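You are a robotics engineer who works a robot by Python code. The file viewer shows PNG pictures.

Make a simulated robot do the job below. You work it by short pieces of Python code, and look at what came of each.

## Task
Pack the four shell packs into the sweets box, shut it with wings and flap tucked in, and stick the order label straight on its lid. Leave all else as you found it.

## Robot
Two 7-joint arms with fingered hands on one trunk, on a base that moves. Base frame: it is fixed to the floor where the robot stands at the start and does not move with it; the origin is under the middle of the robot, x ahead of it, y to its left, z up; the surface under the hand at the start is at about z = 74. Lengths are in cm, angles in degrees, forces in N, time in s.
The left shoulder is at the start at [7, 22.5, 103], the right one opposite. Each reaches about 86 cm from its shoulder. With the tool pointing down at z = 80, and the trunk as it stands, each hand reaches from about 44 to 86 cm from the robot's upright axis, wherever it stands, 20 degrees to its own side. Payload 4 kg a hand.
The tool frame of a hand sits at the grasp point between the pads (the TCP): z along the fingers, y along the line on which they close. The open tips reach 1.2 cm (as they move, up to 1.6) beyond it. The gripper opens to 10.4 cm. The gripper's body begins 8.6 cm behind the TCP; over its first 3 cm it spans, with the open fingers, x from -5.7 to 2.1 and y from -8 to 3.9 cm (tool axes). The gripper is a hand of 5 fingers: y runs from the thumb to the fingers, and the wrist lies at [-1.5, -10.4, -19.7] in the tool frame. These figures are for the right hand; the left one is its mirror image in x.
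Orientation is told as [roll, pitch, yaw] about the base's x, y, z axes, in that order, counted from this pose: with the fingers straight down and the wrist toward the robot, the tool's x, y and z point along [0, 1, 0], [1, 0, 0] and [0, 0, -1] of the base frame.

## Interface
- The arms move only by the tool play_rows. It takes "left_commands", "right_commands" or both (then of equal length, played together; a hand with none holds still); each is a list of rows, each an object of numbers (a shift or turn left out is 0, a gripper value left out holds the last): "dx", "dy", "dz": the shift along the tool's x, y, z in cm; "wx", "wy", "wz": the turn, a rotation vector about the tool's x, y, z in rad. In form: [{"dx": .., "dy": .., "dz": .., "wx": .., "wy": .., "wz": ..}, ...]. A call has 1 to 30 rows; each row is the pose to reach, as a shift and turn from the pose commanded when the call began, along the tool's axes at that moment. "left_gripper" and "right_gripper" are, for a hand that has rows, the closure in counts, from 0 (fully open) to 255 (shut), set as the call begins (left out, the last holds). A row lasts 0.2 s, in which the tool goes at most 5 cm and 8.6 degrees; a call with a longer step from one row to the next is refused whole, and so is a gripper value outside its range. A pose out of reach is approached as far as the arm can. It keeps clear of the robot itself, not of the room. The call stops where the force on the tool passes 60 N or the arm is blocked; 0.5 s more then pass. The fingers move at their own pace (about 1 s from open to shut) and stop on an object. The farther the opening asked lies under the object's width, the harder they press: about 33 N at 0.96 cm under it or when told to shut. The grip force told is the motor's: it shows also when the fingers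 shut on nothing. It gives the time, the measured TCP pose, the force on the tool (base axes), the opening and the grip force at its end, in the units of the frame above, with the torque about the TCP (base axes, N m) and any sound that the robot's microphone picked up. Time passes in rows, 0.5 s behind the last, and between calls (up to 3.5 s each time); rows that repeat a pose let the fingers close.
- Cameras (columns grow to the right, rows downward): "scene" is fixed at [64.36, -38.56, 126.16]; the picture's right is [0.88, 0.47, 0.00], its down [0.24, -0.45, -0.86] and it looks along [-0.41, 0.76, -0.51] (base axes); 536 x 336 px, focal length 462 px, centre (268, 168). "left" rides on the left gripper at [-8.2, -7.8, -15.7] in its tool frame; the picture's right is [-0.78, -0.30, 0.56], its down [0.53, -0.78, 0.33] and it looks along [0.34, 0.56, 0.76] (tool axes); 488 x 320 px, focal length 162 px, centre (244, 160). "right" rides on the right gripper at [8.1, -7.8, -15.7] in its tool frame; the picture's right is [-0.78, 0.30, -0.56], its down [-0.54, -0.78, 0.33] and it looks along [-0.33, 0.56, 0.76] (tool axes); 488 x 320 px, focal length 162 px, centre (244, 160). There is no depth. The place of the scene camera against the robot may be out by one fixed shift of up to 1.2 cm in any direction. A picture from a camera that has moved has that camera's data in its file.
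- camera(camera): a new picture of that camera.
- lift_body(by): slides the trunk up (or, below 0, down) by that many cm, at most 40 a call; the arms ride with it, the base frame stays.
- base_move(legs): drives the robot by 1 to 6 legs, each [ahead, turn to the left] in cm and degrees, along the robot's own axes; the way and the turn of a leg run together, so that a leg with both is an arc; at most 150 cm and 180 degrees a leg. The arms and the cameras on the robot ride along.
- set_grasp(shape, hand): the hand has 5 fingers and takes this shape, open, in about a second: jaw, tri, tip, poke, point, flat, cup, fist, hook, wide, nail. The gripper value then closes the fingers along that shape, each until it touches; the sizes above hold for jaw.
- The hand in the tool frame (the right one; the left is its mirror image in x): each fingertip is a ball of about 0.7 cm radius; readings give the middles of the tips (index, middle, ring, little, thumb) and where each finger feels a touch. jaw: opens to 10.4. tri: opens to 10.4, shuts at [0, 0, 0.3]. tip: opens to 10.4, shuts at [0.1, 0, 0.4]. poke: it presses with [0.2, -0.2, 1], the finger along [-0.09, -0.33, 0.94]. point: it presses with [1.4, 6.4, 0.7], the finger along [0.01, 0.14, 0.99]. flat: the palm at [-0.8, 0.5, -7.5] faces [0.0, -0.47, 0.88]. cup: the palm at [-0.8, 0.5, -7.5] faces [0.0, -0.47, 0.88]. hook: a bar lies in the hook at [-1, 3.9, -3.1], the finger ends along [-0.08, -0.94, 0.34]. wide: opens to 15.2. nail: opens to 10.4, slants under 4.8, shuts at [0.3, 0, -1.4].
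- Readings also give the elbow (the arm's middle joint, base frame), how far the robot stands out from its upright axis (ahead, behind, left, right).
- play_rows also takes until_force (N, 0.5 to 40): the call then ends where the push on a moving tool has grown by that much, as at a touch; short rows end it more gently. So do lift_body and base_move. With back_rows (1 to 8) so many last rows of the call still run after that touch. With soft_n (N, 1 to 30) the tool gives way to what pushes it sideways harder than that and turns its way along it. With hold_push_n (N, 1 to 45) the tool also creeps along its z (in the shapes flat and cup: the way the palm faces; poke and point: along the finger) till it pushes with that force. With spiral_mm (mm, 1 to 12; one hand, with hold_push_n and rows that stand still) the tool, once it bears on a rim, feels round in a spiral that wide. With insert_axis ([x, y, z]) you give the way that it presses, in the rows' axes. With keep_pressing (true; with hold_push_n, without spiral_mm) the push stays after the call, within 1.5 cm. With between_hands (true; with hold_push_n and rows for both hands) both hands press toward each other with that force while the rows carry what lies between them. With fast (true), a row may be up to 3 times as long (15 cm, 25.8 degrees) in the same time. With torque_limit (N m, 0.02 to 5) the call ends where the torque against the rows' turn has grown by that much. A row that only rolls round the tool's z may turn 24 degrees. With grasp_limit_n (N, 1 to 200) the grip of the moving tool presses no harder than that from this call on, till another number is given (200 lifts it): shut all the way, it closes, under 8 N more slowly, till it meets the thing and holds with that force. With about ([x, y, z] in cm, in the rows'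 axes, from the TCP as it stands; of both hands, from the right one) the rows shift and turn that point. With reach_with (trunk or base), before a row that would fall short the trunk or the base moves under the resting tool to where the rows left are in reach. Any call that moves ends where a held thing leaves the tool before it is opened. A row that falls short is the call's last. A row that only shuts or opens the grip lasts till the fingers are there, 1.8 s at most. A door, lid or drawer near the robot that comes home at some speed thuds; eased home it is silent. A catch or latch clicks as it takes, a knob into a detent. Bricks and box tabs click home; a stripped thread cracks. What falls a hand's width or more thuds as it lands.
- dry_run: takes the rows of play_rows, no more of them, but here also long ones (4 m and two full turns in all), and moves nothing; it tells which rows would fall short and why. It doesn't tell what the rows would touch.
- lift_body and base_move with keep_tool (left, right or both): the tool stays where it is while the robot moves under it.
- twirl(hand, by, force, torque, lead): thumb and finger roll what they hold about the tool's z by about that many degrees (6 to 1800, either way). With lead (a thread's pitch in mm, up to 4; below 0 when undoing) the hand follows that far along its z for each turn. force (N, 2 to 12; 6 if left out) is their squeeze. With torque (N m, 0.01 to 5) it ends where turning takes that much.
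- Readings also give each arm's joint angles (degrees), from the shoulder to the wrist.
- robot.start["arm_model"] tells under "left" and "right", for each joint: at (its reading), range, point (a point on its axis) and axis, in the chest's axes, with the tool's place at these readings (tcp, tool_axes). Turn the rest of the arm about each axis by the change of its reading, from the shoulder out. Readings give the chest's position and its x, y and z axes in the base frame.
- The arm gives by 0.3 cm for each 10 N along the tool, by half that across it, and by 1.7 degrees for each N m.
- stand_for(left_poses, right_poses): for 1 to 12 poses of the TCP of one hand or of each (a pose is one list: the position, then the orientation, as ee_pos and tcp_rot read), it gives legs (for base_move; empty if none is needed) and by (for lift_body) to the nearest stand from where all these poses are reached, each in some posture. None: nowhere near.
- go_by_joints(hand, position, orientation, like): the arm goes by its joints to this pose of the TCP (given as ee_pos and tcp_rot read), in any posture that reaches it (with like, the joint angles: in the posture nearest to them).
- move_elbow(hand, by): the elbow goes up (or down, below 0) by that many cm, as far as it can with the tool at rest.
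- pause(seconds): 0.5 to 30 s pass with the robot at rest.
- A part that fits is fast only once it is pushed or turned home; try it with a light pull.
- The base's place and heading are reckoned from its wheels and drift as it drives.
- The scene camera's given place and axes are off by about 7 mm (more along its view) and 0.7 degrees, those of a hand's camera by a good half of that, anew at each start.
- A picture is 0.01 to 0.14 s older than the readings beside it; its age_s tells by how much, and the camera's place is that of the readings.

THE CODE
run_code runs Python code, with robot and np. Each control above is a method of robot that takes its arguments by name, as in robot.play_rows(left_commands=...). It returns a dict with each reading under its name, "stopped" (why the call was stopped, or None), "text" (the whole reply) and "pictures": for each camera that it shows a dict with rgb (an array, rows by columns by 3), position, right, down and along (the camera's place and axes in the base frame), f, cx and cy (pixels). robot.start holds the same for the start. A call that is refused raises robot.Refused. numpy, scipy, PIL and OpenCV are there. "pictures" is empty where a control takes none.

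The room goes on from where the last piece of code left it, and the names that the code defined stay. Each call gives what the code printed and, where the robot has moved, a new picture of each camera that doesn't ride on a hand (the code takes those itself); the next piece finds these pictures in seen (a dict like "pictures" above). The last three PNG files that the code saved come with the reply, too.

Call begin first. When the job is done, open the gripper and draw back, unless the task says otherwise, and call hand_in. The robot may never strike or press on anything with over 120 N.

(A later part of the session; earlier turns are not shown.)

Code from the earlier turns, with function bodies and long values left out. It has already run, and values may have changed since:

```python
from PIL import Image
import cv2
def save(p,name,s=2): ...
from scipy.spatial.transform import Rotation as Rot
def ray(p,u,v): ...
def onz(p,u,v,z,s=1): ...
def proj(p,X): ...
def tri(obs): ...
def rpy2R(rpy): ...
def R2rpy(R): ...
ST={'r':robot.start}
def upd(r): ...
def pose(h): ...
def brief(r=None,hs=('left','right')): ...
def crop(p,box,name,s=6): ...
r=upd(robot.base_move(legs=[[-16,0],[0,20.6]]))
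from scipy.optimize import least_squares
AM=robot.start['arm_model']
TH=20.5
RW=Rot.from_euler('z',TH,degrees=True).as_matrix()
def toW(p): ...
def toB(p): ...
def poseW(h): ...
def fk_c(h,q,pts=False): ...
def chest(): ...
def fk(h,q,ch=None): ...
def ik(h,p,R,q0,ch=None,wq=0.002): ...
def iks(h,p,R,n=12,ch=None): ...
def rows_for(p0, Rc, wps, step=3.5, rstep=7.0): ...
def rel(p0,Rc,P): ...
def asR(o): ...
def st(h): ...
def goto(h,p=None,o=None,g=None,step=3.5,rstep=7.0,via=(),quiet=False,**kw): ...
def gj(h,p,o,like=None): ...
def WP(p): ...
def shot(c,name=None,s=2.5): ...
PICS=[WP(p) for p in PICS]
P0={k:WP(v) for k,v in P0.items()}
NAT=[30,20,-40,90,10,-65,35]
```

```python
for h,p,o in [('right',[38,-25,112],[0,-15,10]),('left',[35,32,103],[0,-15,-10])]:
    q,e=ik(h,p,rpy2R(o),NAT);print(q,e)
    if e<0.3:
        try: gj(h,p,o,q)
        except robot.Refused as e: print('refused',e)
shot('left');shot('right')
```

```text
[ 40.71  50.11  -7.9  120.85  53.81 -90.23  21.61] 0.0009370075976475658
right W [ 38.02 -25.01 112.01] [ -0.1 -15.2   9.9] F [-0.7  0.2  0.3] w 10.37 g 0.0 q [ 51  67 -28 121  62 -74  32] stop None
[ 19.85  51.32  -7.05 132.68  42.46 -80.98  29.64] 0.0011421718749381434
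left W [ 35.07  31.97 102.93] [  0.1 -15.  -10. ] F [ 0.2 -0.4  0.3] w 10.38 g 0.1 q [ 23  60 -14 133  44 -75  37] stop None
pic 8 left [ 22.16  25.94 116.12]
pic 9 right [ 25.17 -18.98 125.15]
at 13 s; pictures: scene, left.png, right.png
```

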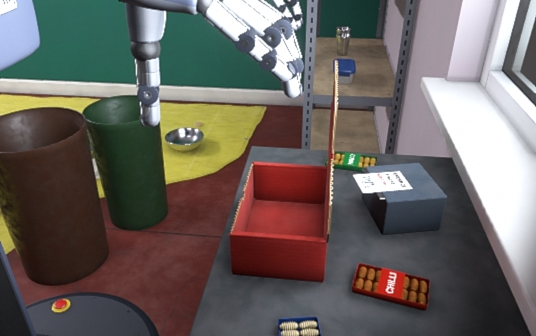

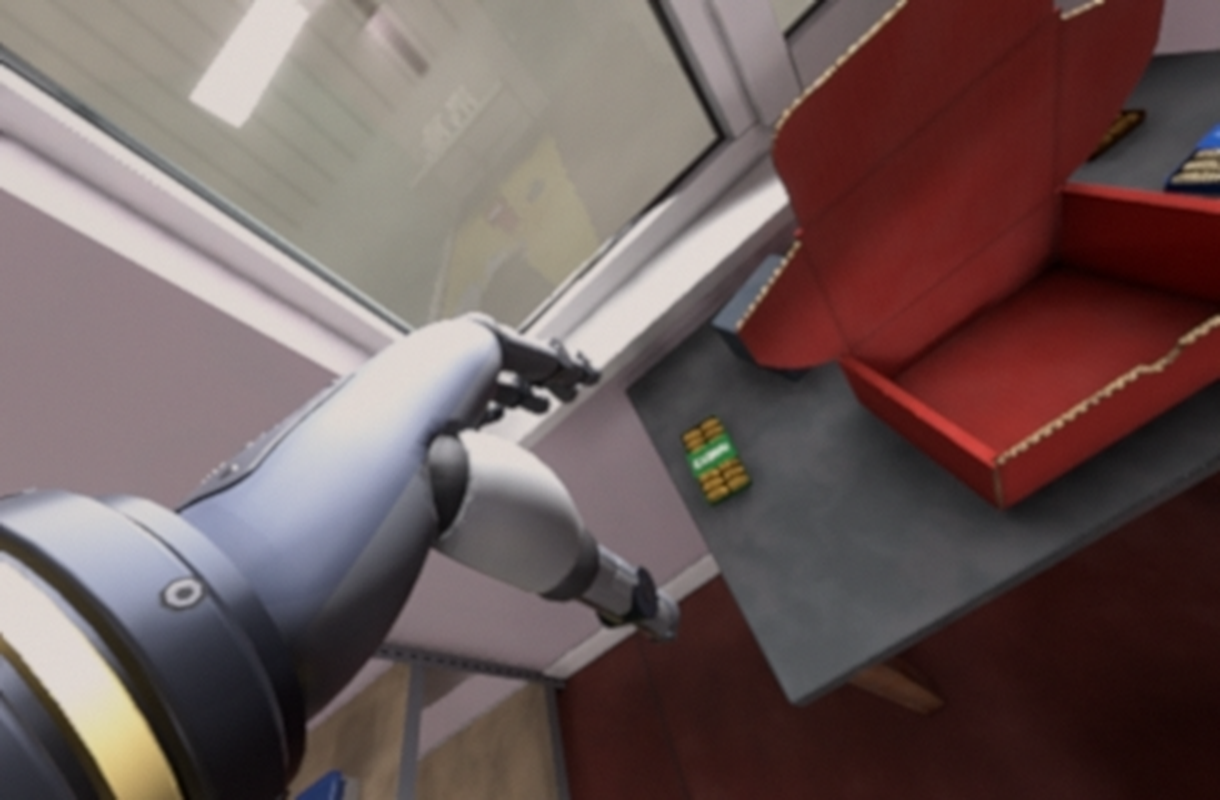

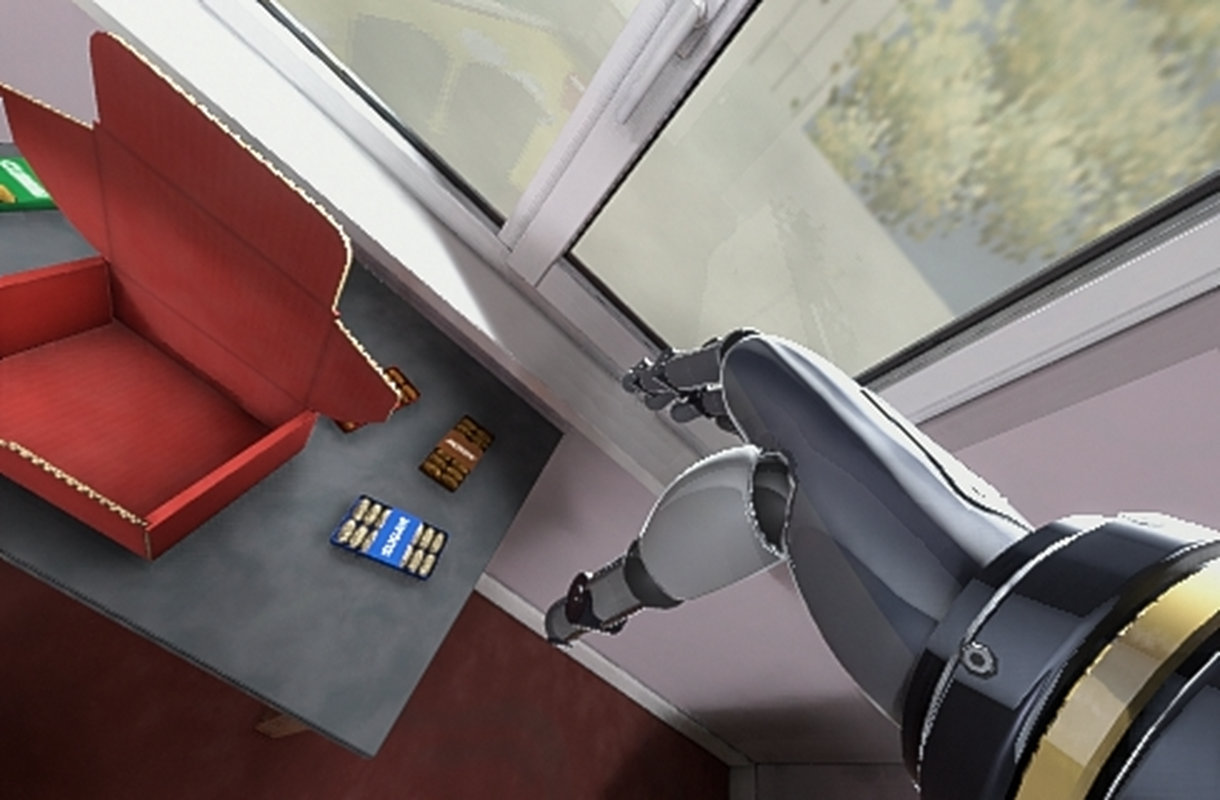

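```python
def rect(p,O,ea,eb,ra,rb,name,s=30,grid=1,ret=False,gam=1.0):
    # image x along ea (range ra), image y (up) along eb (range rb); point=O+a*ea+b*eb
    a=np.linspace(ra[0],ra[1],int(abs(ra[1]-ra[0])*s)+1);b=np.linspace(rb[1],rb[0],int(abs(rb[1]-rb[0])*s)+1)
    A,B=np.meshgrid(a,b);X=np.array(O,float)+A[...,None]*np.array(ea,float)+B[...,None]*np.array(eb,float)
    d=X-p['position'];z=d@p['along']
    mx=(p['cx']+p['f']*(d@p['right'])/z-OFF).astype(np.float32);my=(p['cy']+p['f']*(d@p['down'])/z-OFF).astype(np.float32)
    mx[z<=0]=-9
    im=cv2.remap(np.asarray(p['rgb']).astype(np.uint8),mx,my,cv2.INTER_CUBIC)
    if gam!=1: im=(255*(im/255.)**gam).astype(np.uint8)
    raw=im.copy()
    if grid:
        ov=im.copy()
        for t in range(int(np.ceil(min(ra))),int(np.floor(max(ra)))+1):
            x=int(round(abs(t-ra[0])*s))
            if t%grid==0: cv2.line(ov,(x,0),(x,im.shape[0]),(255,255,0) if t%5==0 else (255,255,255),1)
        for t in range(int(np.ceil(min(rb))),int(np.floor(max(rb)))+1):
            y=int(round(abs(t-rb[1])*s))
            if t%grid==0: cv2.line(ov,(0,y),(im.shape[1],y),(255,255,0) if t%5==0 else (255,255,255),1)
        im=cv2.addWeighted(im,.75,ov,.25,0)
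        for t in range(int(np.ceil(min(ra))),int(np.floor(max(ra)))+1):
            if t%(5 if s<50 else 1)==0: cv2.putText(im,str(t),(int(abs(t-ra[0])*s)+2,14),0,.5,(0,255,255),1)
        for t in range(int(np.ceil(min(rb))),int(np.floor(max(rb)))+1):
            if t%(5 if s<50 else 1)==0: cv2.putText(im,str(t),(2,int(abs(t-rb[1])*s)-2),0,.5,(0,255,255),1)
    if name: Image.fromarray(im).save(name)
    return (raw if ret=='raw' else im) if ret else None
OFF=0.5
def top(p,z,ur,vr,name,**k): return rect(p,[0,0,z],[0,1,0],[1,0,0],(vr[1],vr[0]),ur,name,**k)
def front(p,u,vr,zr,name,**k): return rect(p,[u,0,0],[0,1,0],[0,0,1],(vr[1],vr[0]),zr,name,**k)
def side(p,v,ur,zr,name,**k): return rect(p,[0,v,0],[1,0,0],[0,0,1],ur,zr,name,**k)
def tri(obs,s=2.5):
    A=np.zeros((3,3));b=np.zeros(3);R=[]
    for o in obs:
        p,u,v=o[:3]; p=PICS[p] if isinstance(p,int) else p
        ss=o[3] if len(o)>3 else s
        c,d=ray(p,u/ss,v/ss);M=np.eye(3)-np.outer(d,d);A+=M;b+=M@c;R.append((M,c))
    X=np.linalg.solve(A,b)
    return X,[round(float(np.linalg.norm(M@(X-o))),2) for M,o in R]
def onz(p,u,v,z,s=2.5,ax=2):
    p=PICS[p] if isinstance(p,int) else p
    o,d=ray(p,u/s,v/s); return o+d*(z-o[ax])/d[ax]
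goto('right',[35,-6,97],[0,-10,5])
p=shot('right')
front(p,48.1,(-15,27),(72,108),'a.png',s=25)
top(p,83,(30,52),(-8,20),'b.png',s=35)
```

```text
right W [34.96 -6.12 96.94] [-0.  -9.9  5.2] F [-0.6 -0.2 -0.7] w 10.37 g 0.2 q [ 45  37 -53 128  22 -92  57] stop None
pic 10 right [ 23.9    0.99 111.2 ]
at 15 s; pictures: scene, right.png, a.png, b.png
```

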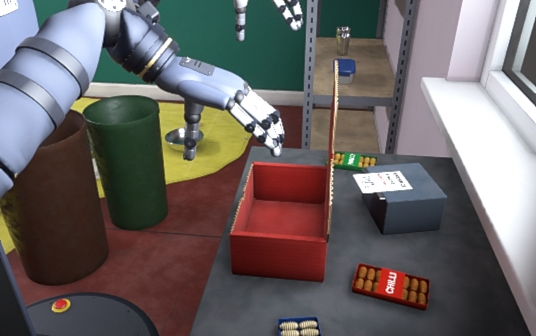

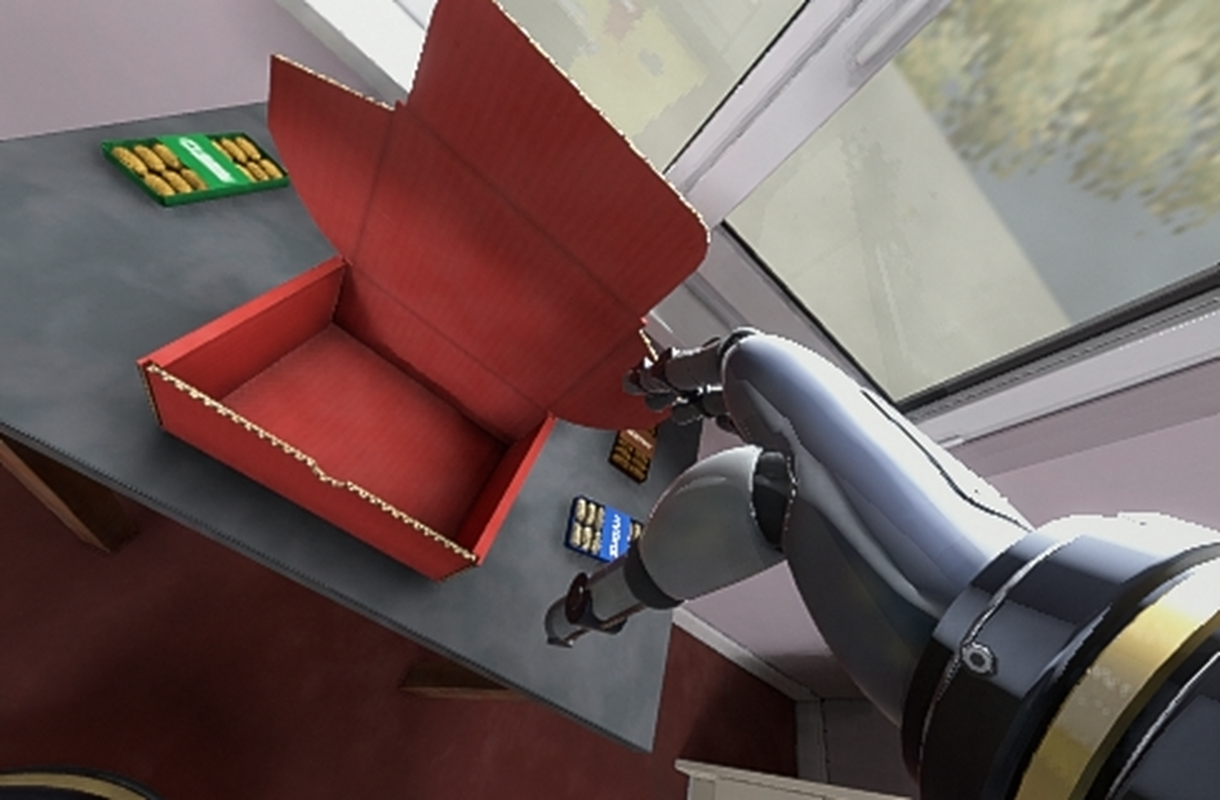

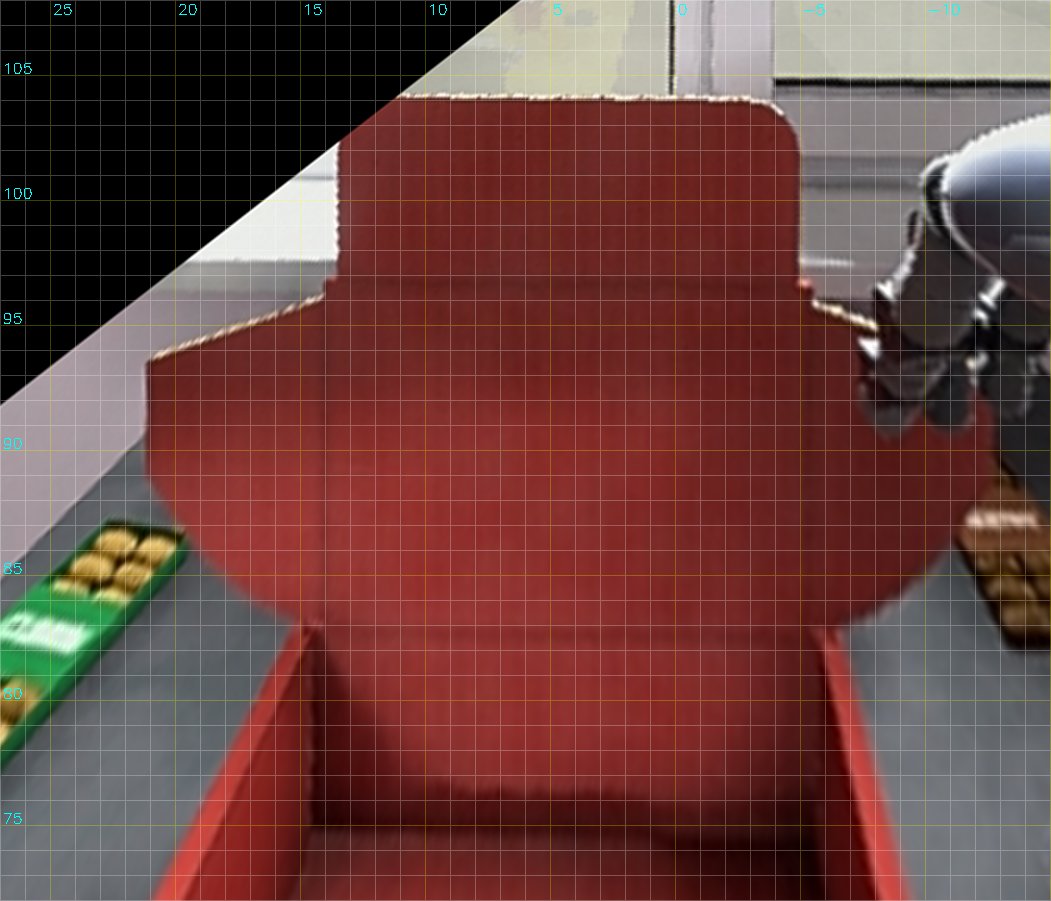

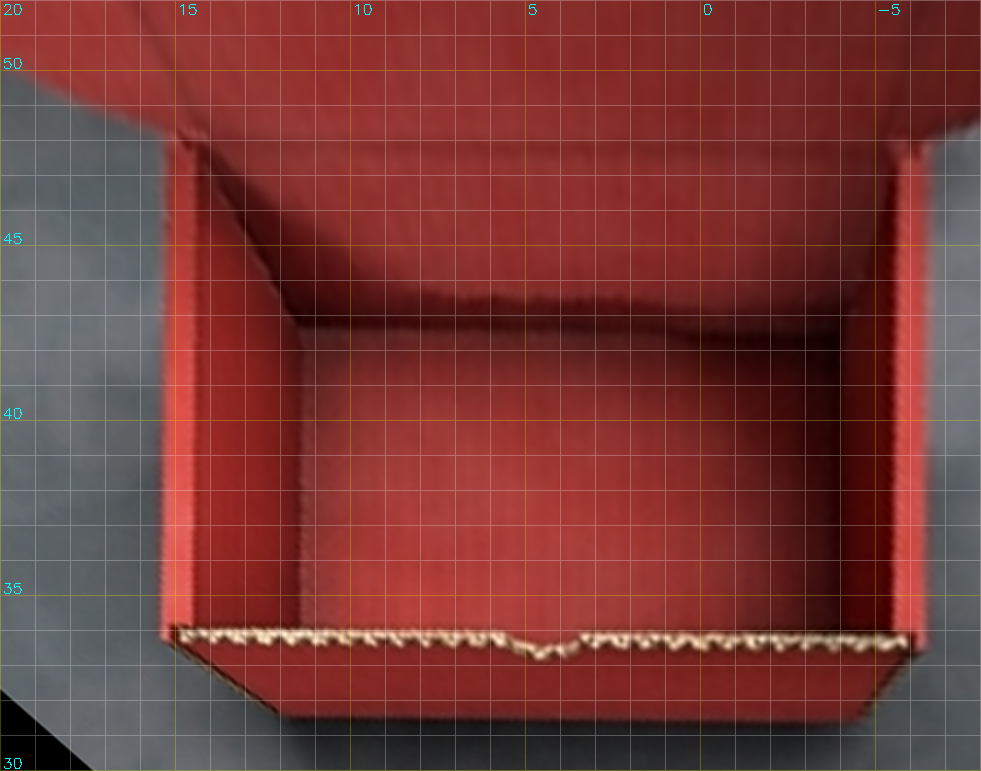

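```python
goto('right',[54,-26,90],[0,5,10],via=[([38,-24,98],[0,0,5])])
p=shot('right')
top(p,76.3,(38,68),(-30,0),'a.png',s=35)
goto('left',[50,36,92],[0,5,-10],via=[([38,36,100],[0,0,-5])])
p=shot('left',False)
top(p,76.3,(42,64),(20,42),'b.png',s=35)
```

```text
right W [ 53.74 -25.84  90.05] [ 0.2  5.4 10. ] F [-0.8 -0.   0. ] w 10.37 g 0.1 q [ 58  35 -45  64  53 -67   5] stop None
pic 11 right [ 46.13 -19.05 106.58]
left W [50.09 36.04 91.88] [ -0.3   5.1 -10.3] F [ 0.  -0.8 -0.2] w 10.38 g 0.0 q [ 48  38 -33  80  47 -76   9] stop None
pic 12 left [ 42.44  29.19 108.14]
at 21 s; pictures: scene, right.png, a.png, b.png
```

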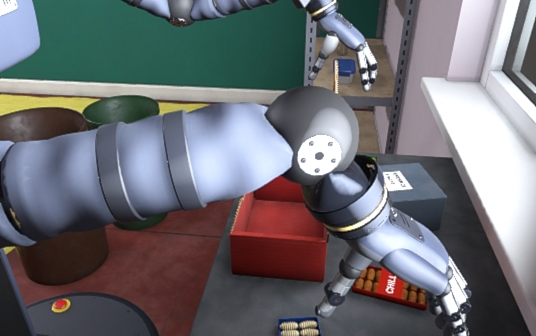

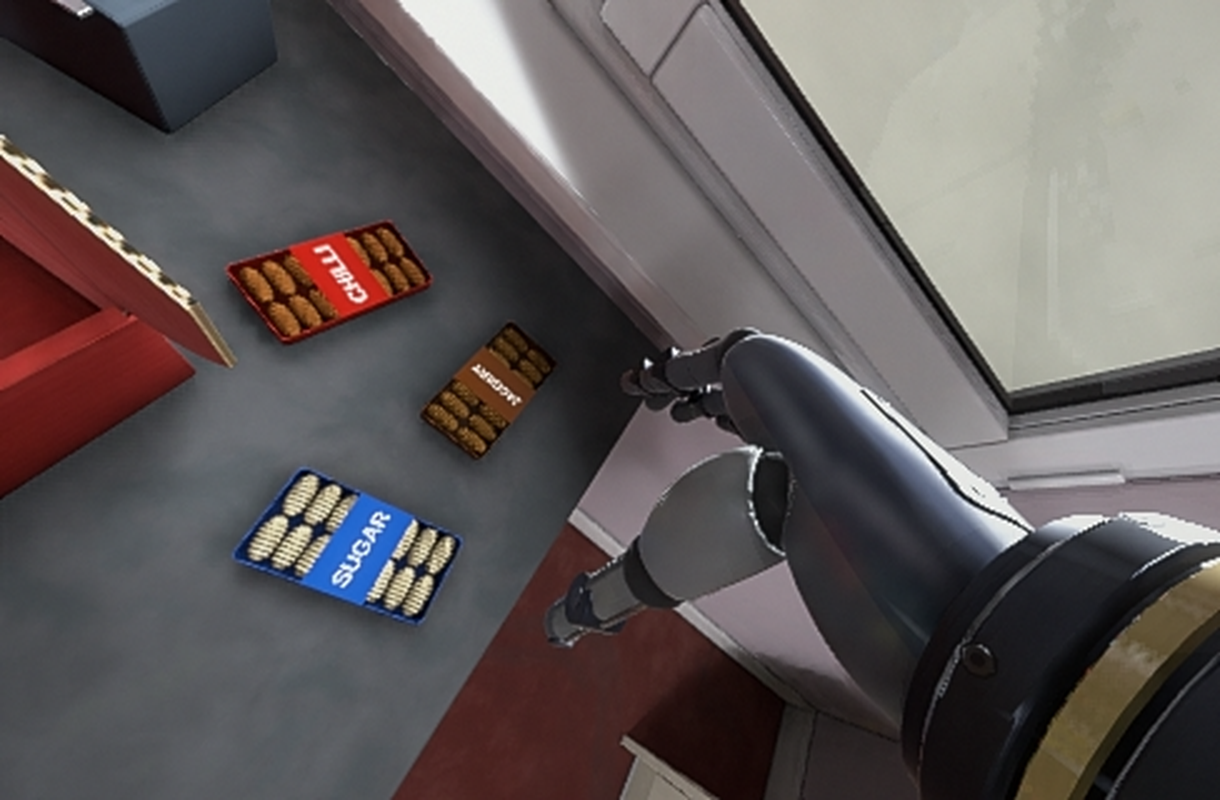

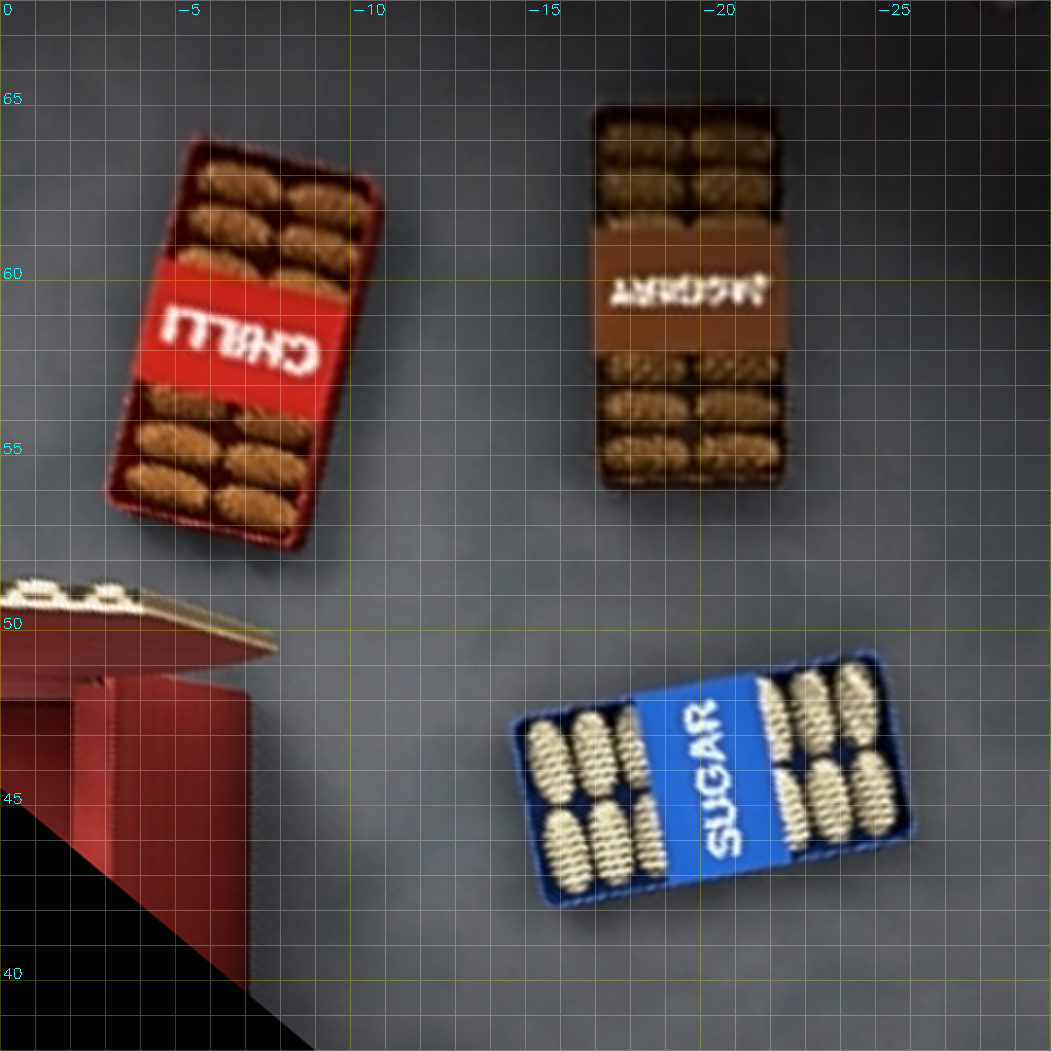

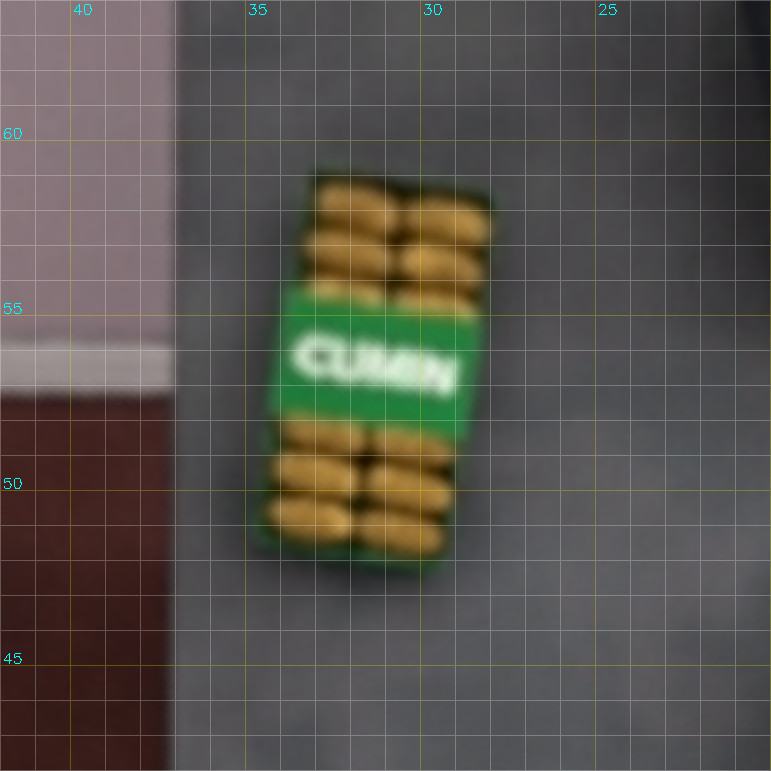

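```python
print('sill',tri([(5,1056,196),(4,105,60),(3,537,292)]))
print('chilli corner',tri([(11,226,268),(5,898,658)]),tri([(11,286,343),(5,880,712)]))
print('box bottom',tri([(11,194,372),(5,808,702)]),tri([(10,437,581),(5,583,683),(9,150,559)]))
print('box top',tri([(10,138,362),(8,993,458),(5,632,406)]),tri([(10,478,566),(9,150,528),(5,578,585)]))
r=upd(robot.base_move(legs=[[10,0]],keep_tool='both'));print(r['stopped'],r['robot x, y, heading'],chest()[0]);st('left');st('right')
for h,p,o in [('right',[59.5,-19.7,76],[0,0,91]),('right',[58.3,-7,76],[0,0,77]),('right',[41,0.5,76],[0,0,90]),('right',[41,8.5,76],[0,0,90]),('right',[41,0.5,92],[0,0,90]),('left',[53,31.5,76],[0,0,-99]),('left',[41,8.5,76],[0,0,-90])]:
    for dz in [0,-8]:
        c,C=chest();q,e=ik(h,p,rpy2R(o),[50,40,-40,70,60,-60,-30],(c+[0,0,dz],C));print(h,p,dz,q.round(),round(e,2))
```

```text
sill (array([72.67, 64.4 , 85.24]), [1.23, 0.06, 1.28])
chilli corner (array([53.46, -3.8 , 77.72]), [0.1, 0.1]) (array([52.15, -9.14, 78.27]), [0.15, 0.15])
box bottom (array([48.18, -7.16, 76.66]), [0.06, 0.06]) (array([33.83, -5.92, 74.98]), [0.27, 0.45, 0.2])
box top (array([33.87, 15.31, 83.13]), [0.15, 0.07, 0.2]) (array([33.83, -6.25, 82.97]), [0.44, 0.16, 0.54])
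None [-6.7, 3.5, 19.8] [ -5.17   5.47 120.61]
left W [50.42 35.82 91.95] [ -0.3   5.  -10.3] F [0.  1.3 1.3] w 10.38 g 0.0 q [ 33  51 -27 105  50 -78  20] stop None
right W [ 54.03 -25.94  90.22] [0.  5.3 9.9] F [-0.4 -0.3  0.5] w 10.37 g 0.0 q [ 46  50 -44  93  54 -70  19] stop None
right [59.5, -19.7, 76] 0 [  65.   13.  -39.    7.   80.  -78. -110.] 1.27
right [59.5, -19.7, 76] -8 [ 65.  18. -35.  24.  76. -88. -98.] 0.01
right [58.3, -7, 76] 0 [ 51.  13. -41.  42.  74. -68. -72.] 0.0
right [58.3, -7, 76] -8 [ 54.  19. -43.  56.  75. -74. -60.] 0.0
right [41, 0.5, 76] 0 [ 36.  27. -56.  89.  72. -65. -51.] 0.0
right [41, 0.5, 76] -8 [ 41.  30. -54.  98.  74. -72. -42.] 0.0
right [41, 8.5, 76] 0 [ 38.  17. -60.  84.  65. -64. -44.] 0.0
right [41, 8.5, 76] -8 [ 44.  19. -58.  93.  68. -71. -35.] 0.0
right [41, 0.5, 92] 0 [ 49.  31. -51. 104.  79. -79. -34.] 0.0
right [41, 0.5, 92] -8 [ 57.  30. -48. 106.  84. -86. -27.] 0.0
left [53, 31.5, 76] 0 [  48.   28.  -38.   43.   82.  -87. -100.] 0.0
left [53, 31.5, 76] -8 [ 50.  33. -38.  57.  86. -92. -89.] 0.0
left [41, 8.5, 76] 0 [ 35.  27. -56.  90.  70. -64. -48.] 0.0
left [41, 8.5, 76] -8 [ 41.  30. -54.  99.  73. -71. -39.] 0.0
at 23 s; pictures: scene
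```

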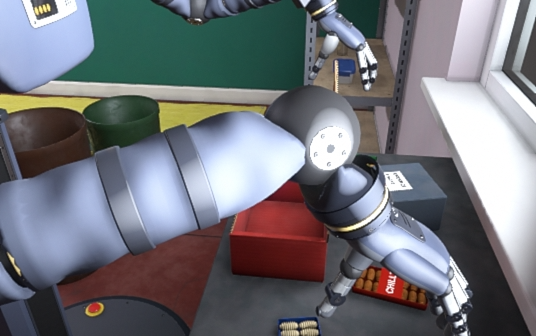

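```python
goto('right',[44,-22,86],[0,0,10])
def grip(h,g,n=3,**kw):
    r=upd(robot.play_rows(**{h+'_commands':[dict(dx=0)]*n,h+'_gripper':g},**kw));return r
for g in [60,120,180,255,70]:
    r=grip('right',g);print(g,r['right_width'],r['right_fingertips'])
p=shot('right')
top(p,76.3,(38,68),(-30,0),'a.png',s=35)
```

```text
right W [ 43.92 -22.01  85.96] [-0.1  0.   9.6] F [-0.6  0.7  0.9] w 10.37 g 0.1 q [ 26  60 -42 118  39 -62  39] stop None
60 7.97 [[0.57, 4.7, 0.3], [-1.03, 4.72, 0.34], [-2.76, 4.72, -0.02], [-4.3, 4.75, -1.49], [-0.02, -4.66, 0.29]]
120 5.48 [[0.66, 3.4, 0.41], [-1.12, 3.46, 0.36], [-2.65, 3.57, -0.04], [-4.33, 3.66, -1.19], [-0.02, -3.58, 0.3]]
180 2.87 [[0.59, 2.2, 0.37], [-1.04, 2.22, 0.38], [-2.71, 2.31, 0.01], [-4.26, 2.47, -1.21], [-0.03, -2.28, 0.27]]
255 0.0 [[0.7, 0.29, 0.4], [-1.19, 0.07, 0.18], [-2.69, 0.52, 0.06], [-4.34, 0.55, -1.2], [-0.14, 0.26, 0.02]]
70 7.5 [[0.6, 4.48, 0.43], [-1.15, 4.38, 0.47], [-2.79, 4.46, -0.03], [-4.17, 4.59, -1.45], [-0.03, -4.54, 0.3]]
pic 13 right [ 34.9  -15.09 101.89]
at 33 s; pictures: scene, right.png, a.png
```

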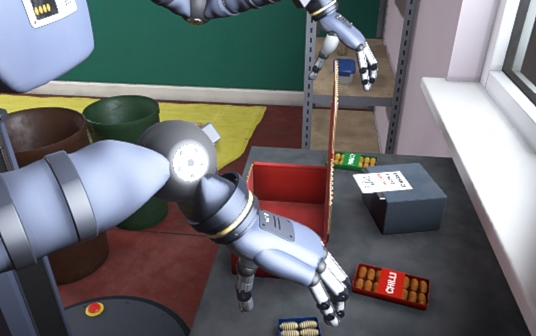

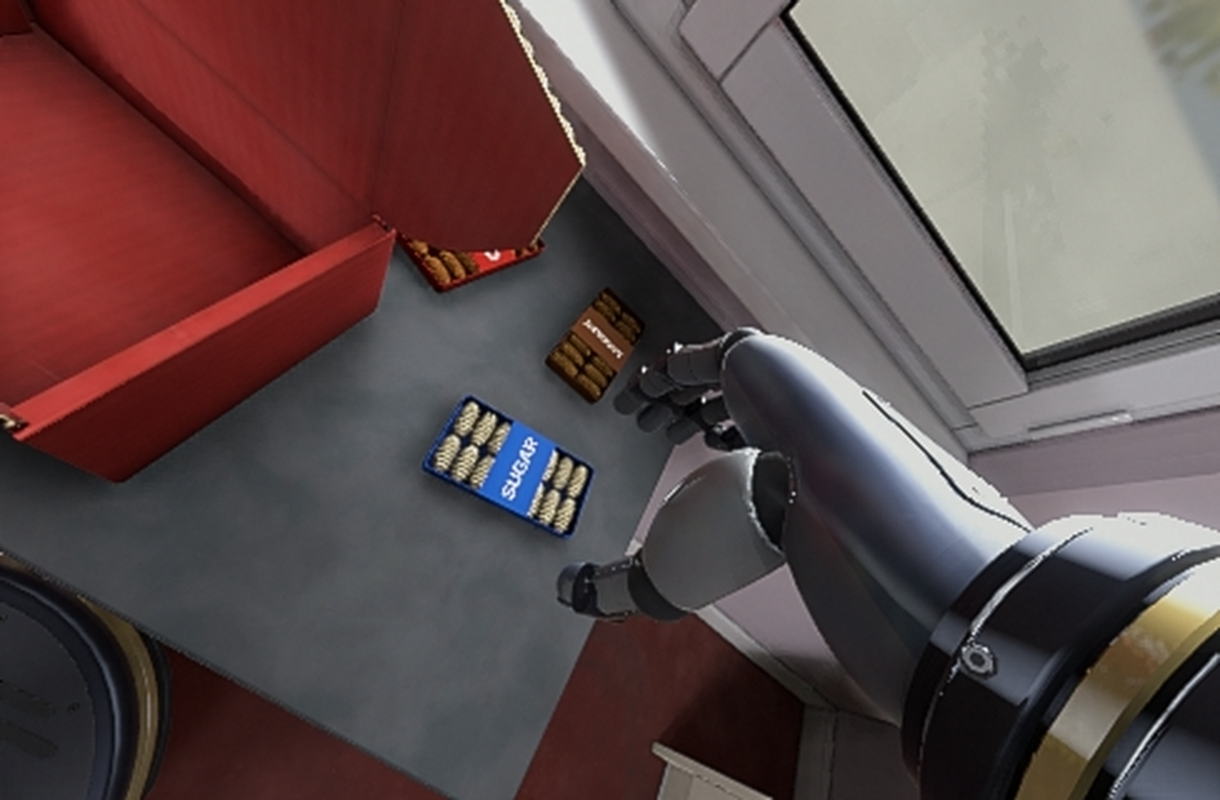

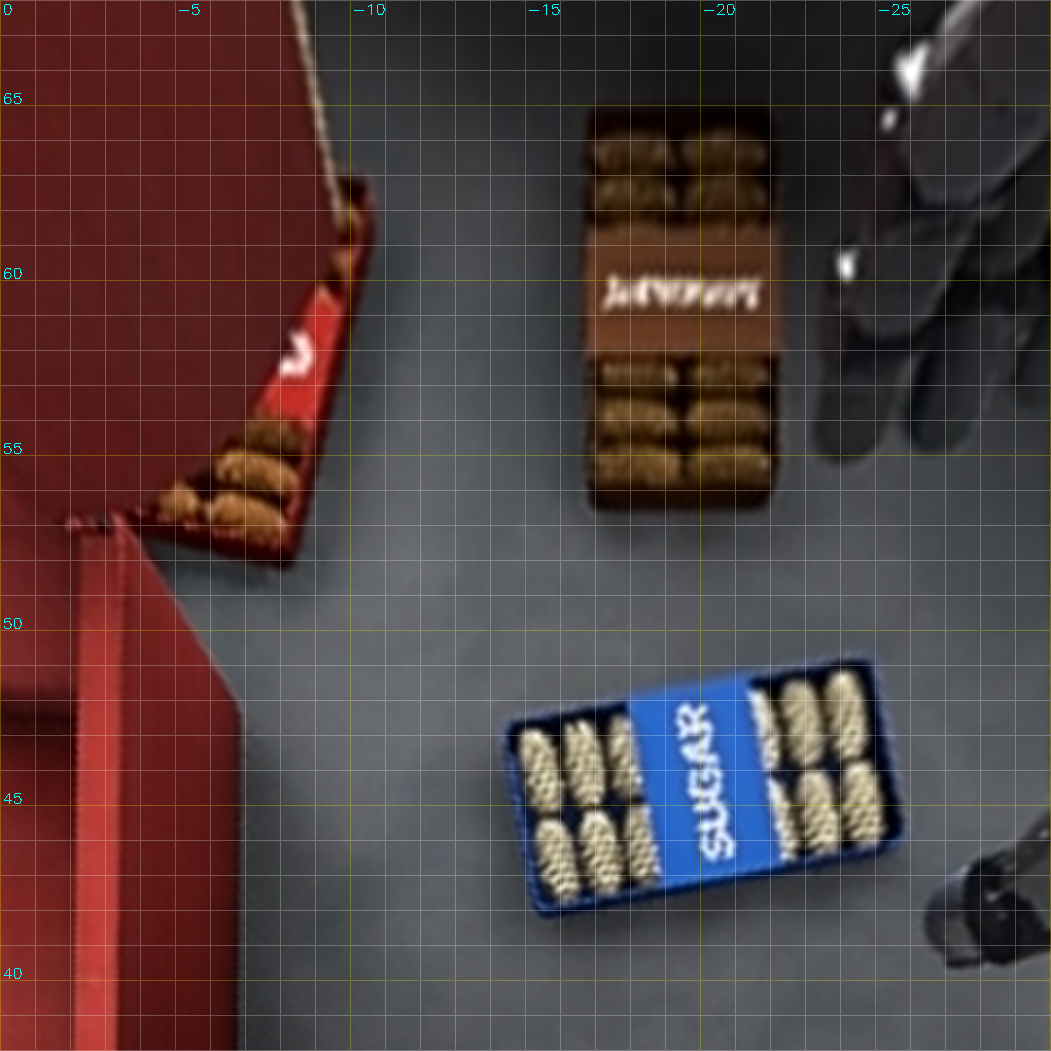

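```python
def packpose(c,yaw,off=0.5,h='right'):
    R=rpy2R([0,0,yaw]); sg=1 if h=='right' else -1
    return np.array([c[0],c[1],0])+sg*off*R[:,0]
pp=packpose((45.7,-20.1),10.3)
goto('right',pp+[0,0,79.5],[0,0,10.3],g=55)
p=shot('right')
r=goto('right',pp+[0,0,74.5],[0,0,10.3],step=0.25,until_force=2.5)
print(r['text'])
shot('right','r2.png')
```

```text
right W [ 45.75 -19.63  79.21] [ 0.  -0.1 10.3] F [-0.6  0.5 -0.2] w 8.15 g 0.2 q [ 24  52 -46 108  31 -56  38] stop None
pic 14 right [ 36.56 -13.11  95.09]
right W [ 45.61 -19.54  75.09] [ 0.1 -0.3 10.4] F [-0.1 -0.1  0. ] w 8.13 g 0.0 q [ 22  49 -47 103  27 -51  37] stop stopped in row 19 (right hand): the force on the tool changed by as much as was asked; the commanded pose now lies on the row's line, as far along as the tool got
time: 38.5
left_ee_pos: [34.69, 51.21, 91.92]
left_tcp_rot: [-0.3, 5.0, 10.2]
left_wrist_force: [-0.2, 0.0, -0.1]
left_torque: [-0.01, -0.02, 0.0]
left_width: 10.38
left_grip_force: 0.1
left_shape: jaw
left_fingertips: [[-0.6, 5.78, 0.33], [1.1, 5.95, 0.38], [2.8, 6.01, 0.01], [4.27, 5.72, -1.84], [-0.04, -5.9, 0.13]]
left_joint angles: [32.7, 50.7, -26.9, 104.9, 49.6, -78.3, 20.1]
left_elbow: [-3.91, 54.85, 103.6]
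right_ee_pos: [49.57, -2.33, 75.09]
right_tcp_rot: [0.1, -0.3, 30.9]
right_wrist_force: [-0.1, -0.1, 0.0]
right_torque: [0.0, -0.05, 0.03]
right_width: 8.13
right_grip_force: 0.0
right_shape: jaw
right_fingertips: [[0.52, 4.83, 0.44], [-1.1, 4.83, 0.46], [-2.78, 4.82, -0.03], [-4.18, 4.82, -1.59], [-0.03, -4.9, 0.35]]
right_touch: [-, [-0.8, 4.96, 1.15], -, -, -]
right_joint angles: [21.5, 48.7, -47.1, 102.6, 26.8, -51.3, 37.4]
right_elbow: [24.19, -34.59, 99.9]
right joints allow a turn about the tool's z of: [130.0, -190.0]
trunk travel left (down, up): [-70.3, 23.7]
robot x, y, heading: [-6.71, 3.49, 19.8]
stands out: [63.2, 27.0, 55.5, 54.4]
chest position: [-6.75, 3.33, 120.61]
chest axes: [[0.9423, 0.3347, -0.0001], [-0.3347, 0.9423, -0.0001], [0.0001, 0.0001, 1.0]]
stopped in row 19 (right hand): the force on the tool changed by as much as was asked; the commanded pose now lies on the row's line, as far along as the tool got
pic 15 right [ 36.43 -13.01  90.86]
at 38 s; pictures: scene, right.png, r2.png
```

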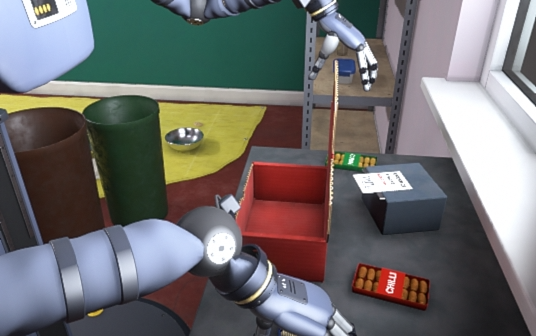

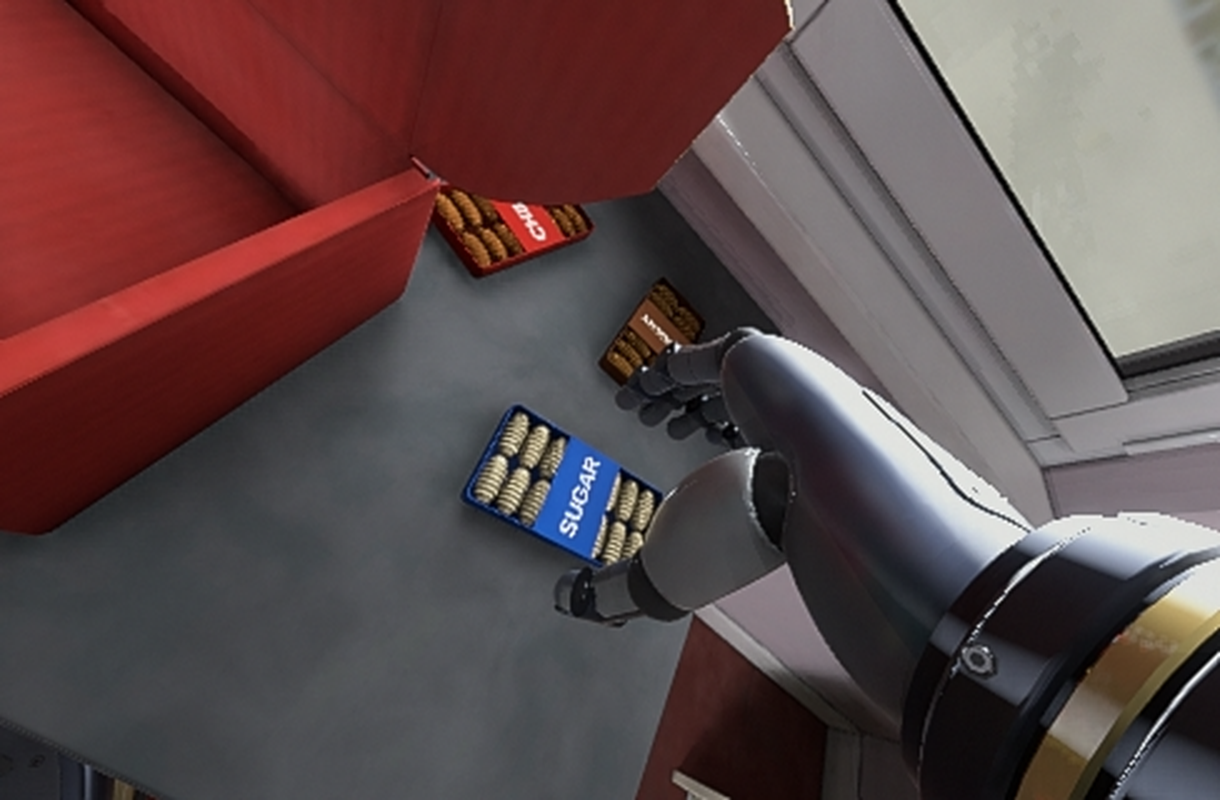

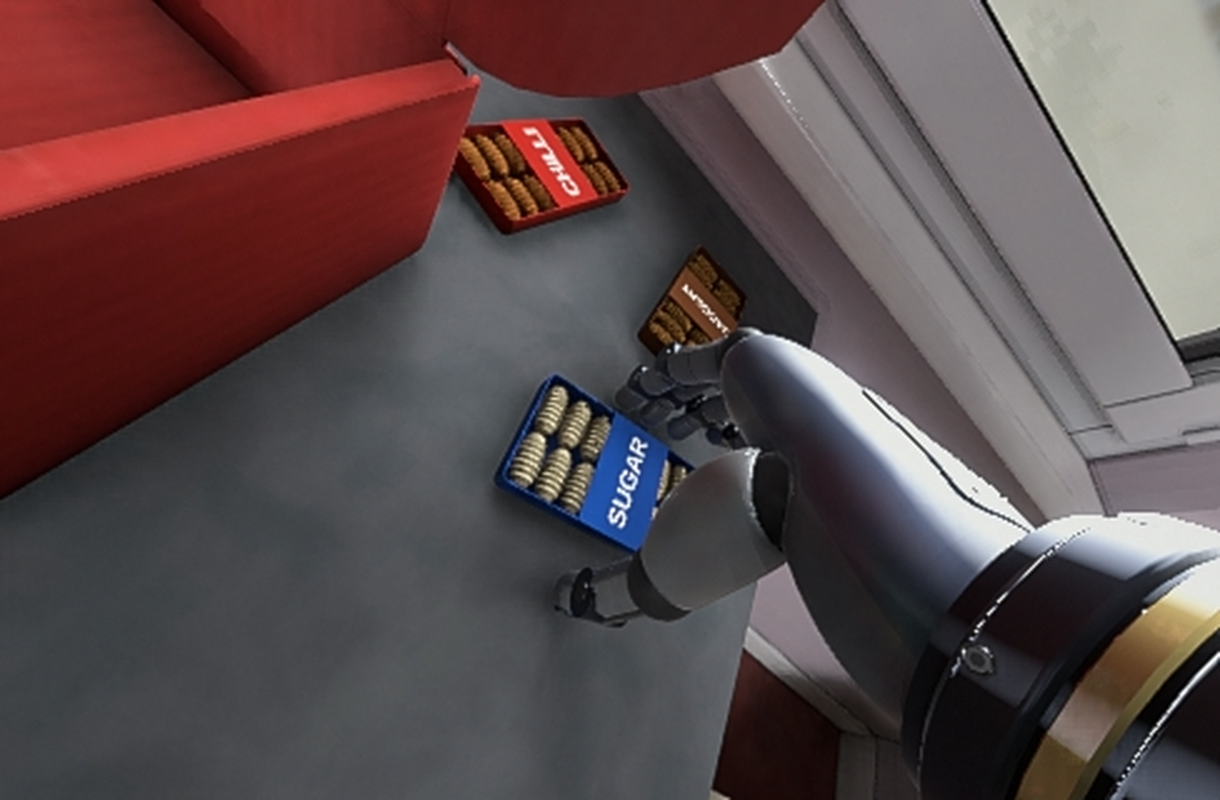

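```python
goto('right',pp+[0,0,75.5],[0,0,10.3])
r=grip('right',200,n=8,grasp_limit_n=8);st('right');print(r['right_fingertips'],r.get('right_touch'))
r=goto('right',pp+[0,0,80],[0,0,10.3],step=1.0);print(r['right_fingertips'],r.get('right_touch'))
p=shot('right')
```

```text
right W [ 45.56 -19.54  75.68] [-0.   0.4 10.3] F [0.5 0.  0.8] w 8.13 g 0.1 q [ 22  49 -47 103  28 -52  37] stop None
right W [ 45.56 -19.55  75.68] [ 0.   0.3 10.3] F [-0.5 -0.3  0.1] w 4.93 g 8.2 q [ 22  49 -47 103  28 -52  37] stop None
[[0.59, 3.09, 0.35], [-1.13, 3.11, 0.39], [-2.68, 3.09, -0.02], [-4.15, 2.79, -1.21], [-0.12, -3.43, 0.26]] [[0.6, 2.63, 0.37], [-1.13, 2.61, 0.41], [-2.69, 2.58, 0.16], None, [-0.05, -2.99, 0.3]]
right W [ 45.46 -19.72  80.04] [ 0.   0.3 10.3] F [-0.4  0.1 -1.5] w 4.89 g 7.6 q [ 24  52 -45 109  32 -58  37] stop None
[[0.59, 3.09, 0.35], [-1.13, 3.11, 0.39], [-2.68, 3.09, -0.02], [-4.15, 2.79, -1.21], [-0.12, -3.43, 0.26]] [[0.61, 2.56, 0.41], [-1.08, 2.57, 0.41], [-2.65, 2.67, 0.23], None, [-0.11, -2.86, 0.28]]
pic 16 right [ 36.28 -13.17  95.85]
at 43 s; pictures: scene, right.png
```

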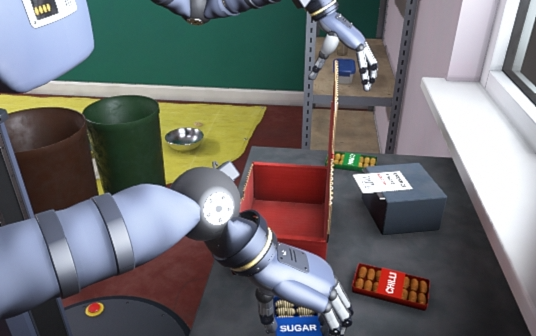

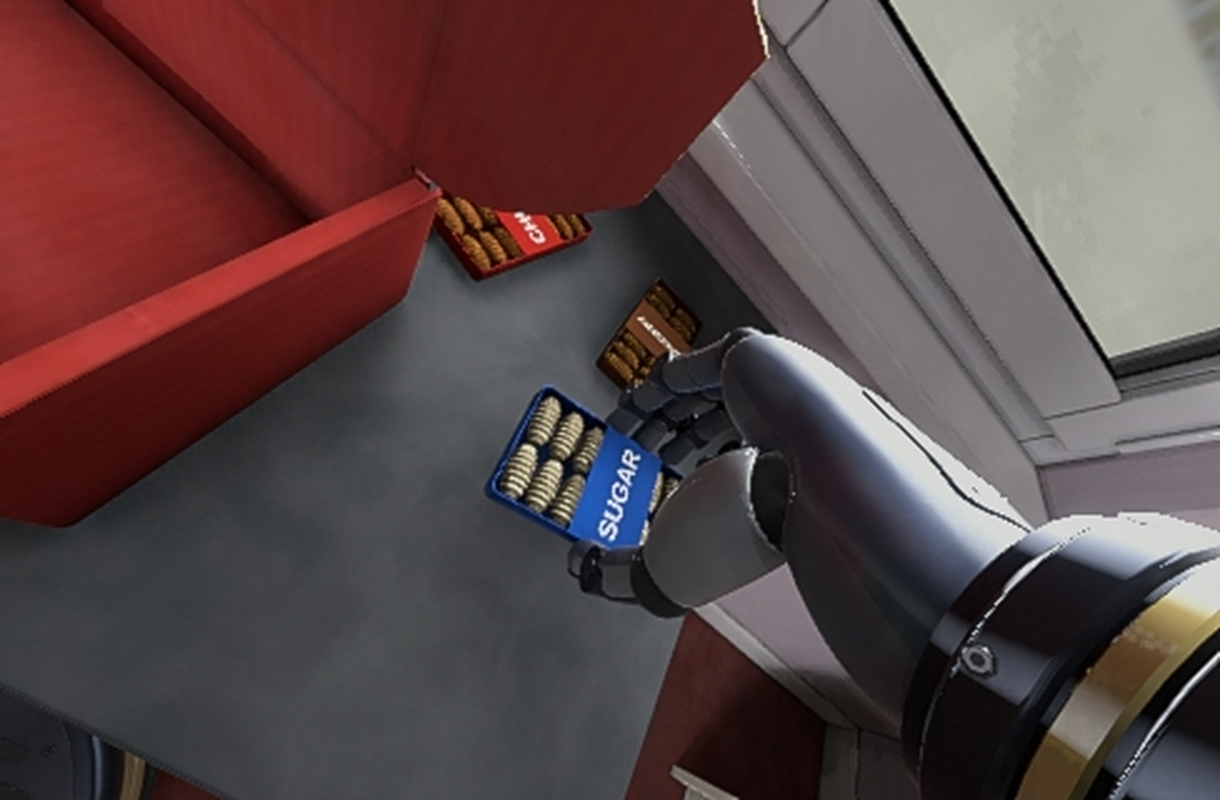

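```python
def inhand(p,h,z,name,xr=(-8,8),yr=(-7,7),s=50):
    c,R=poseW(h); return rect(p,c+R[:,2]*z,R[:,0],R[:,1],(xr[1],xr[0]),yr,name,s=s)
inhand(PICS[-1],'right',-0.62,'a.png')
goto('right',[39,-18,89],[0,0,90],via=[([41,-21,86],[0,0,20])],step=2.5,rstep=6)
goto('right',[39.5,8.2,89],[0,0,90],step=2.5)
p=shot('right')
top(p,83,(30,52),(-8,20),'b.png',s=35)
```

```text
right W [ 39.09 -18.14  88.89] [-0.3 -0.4 90.3] F [-0.2  0.3 -0.7] w 4.87 g 8.1 q [ 40  59 -47 104  98 -73 -60] stop None
right W [39.51  8.24 88.73] [-0.1  0.4 90.1] F [ 1.   0.6 -0.6] w 4.9 g 7.7 q [ 51  23 -62 101  72 -72 -27] stop None
pic 17 right [ 31.34   0.55 104.47]
at 49 s; pictures: scene, a.png, right.png, b.png
```

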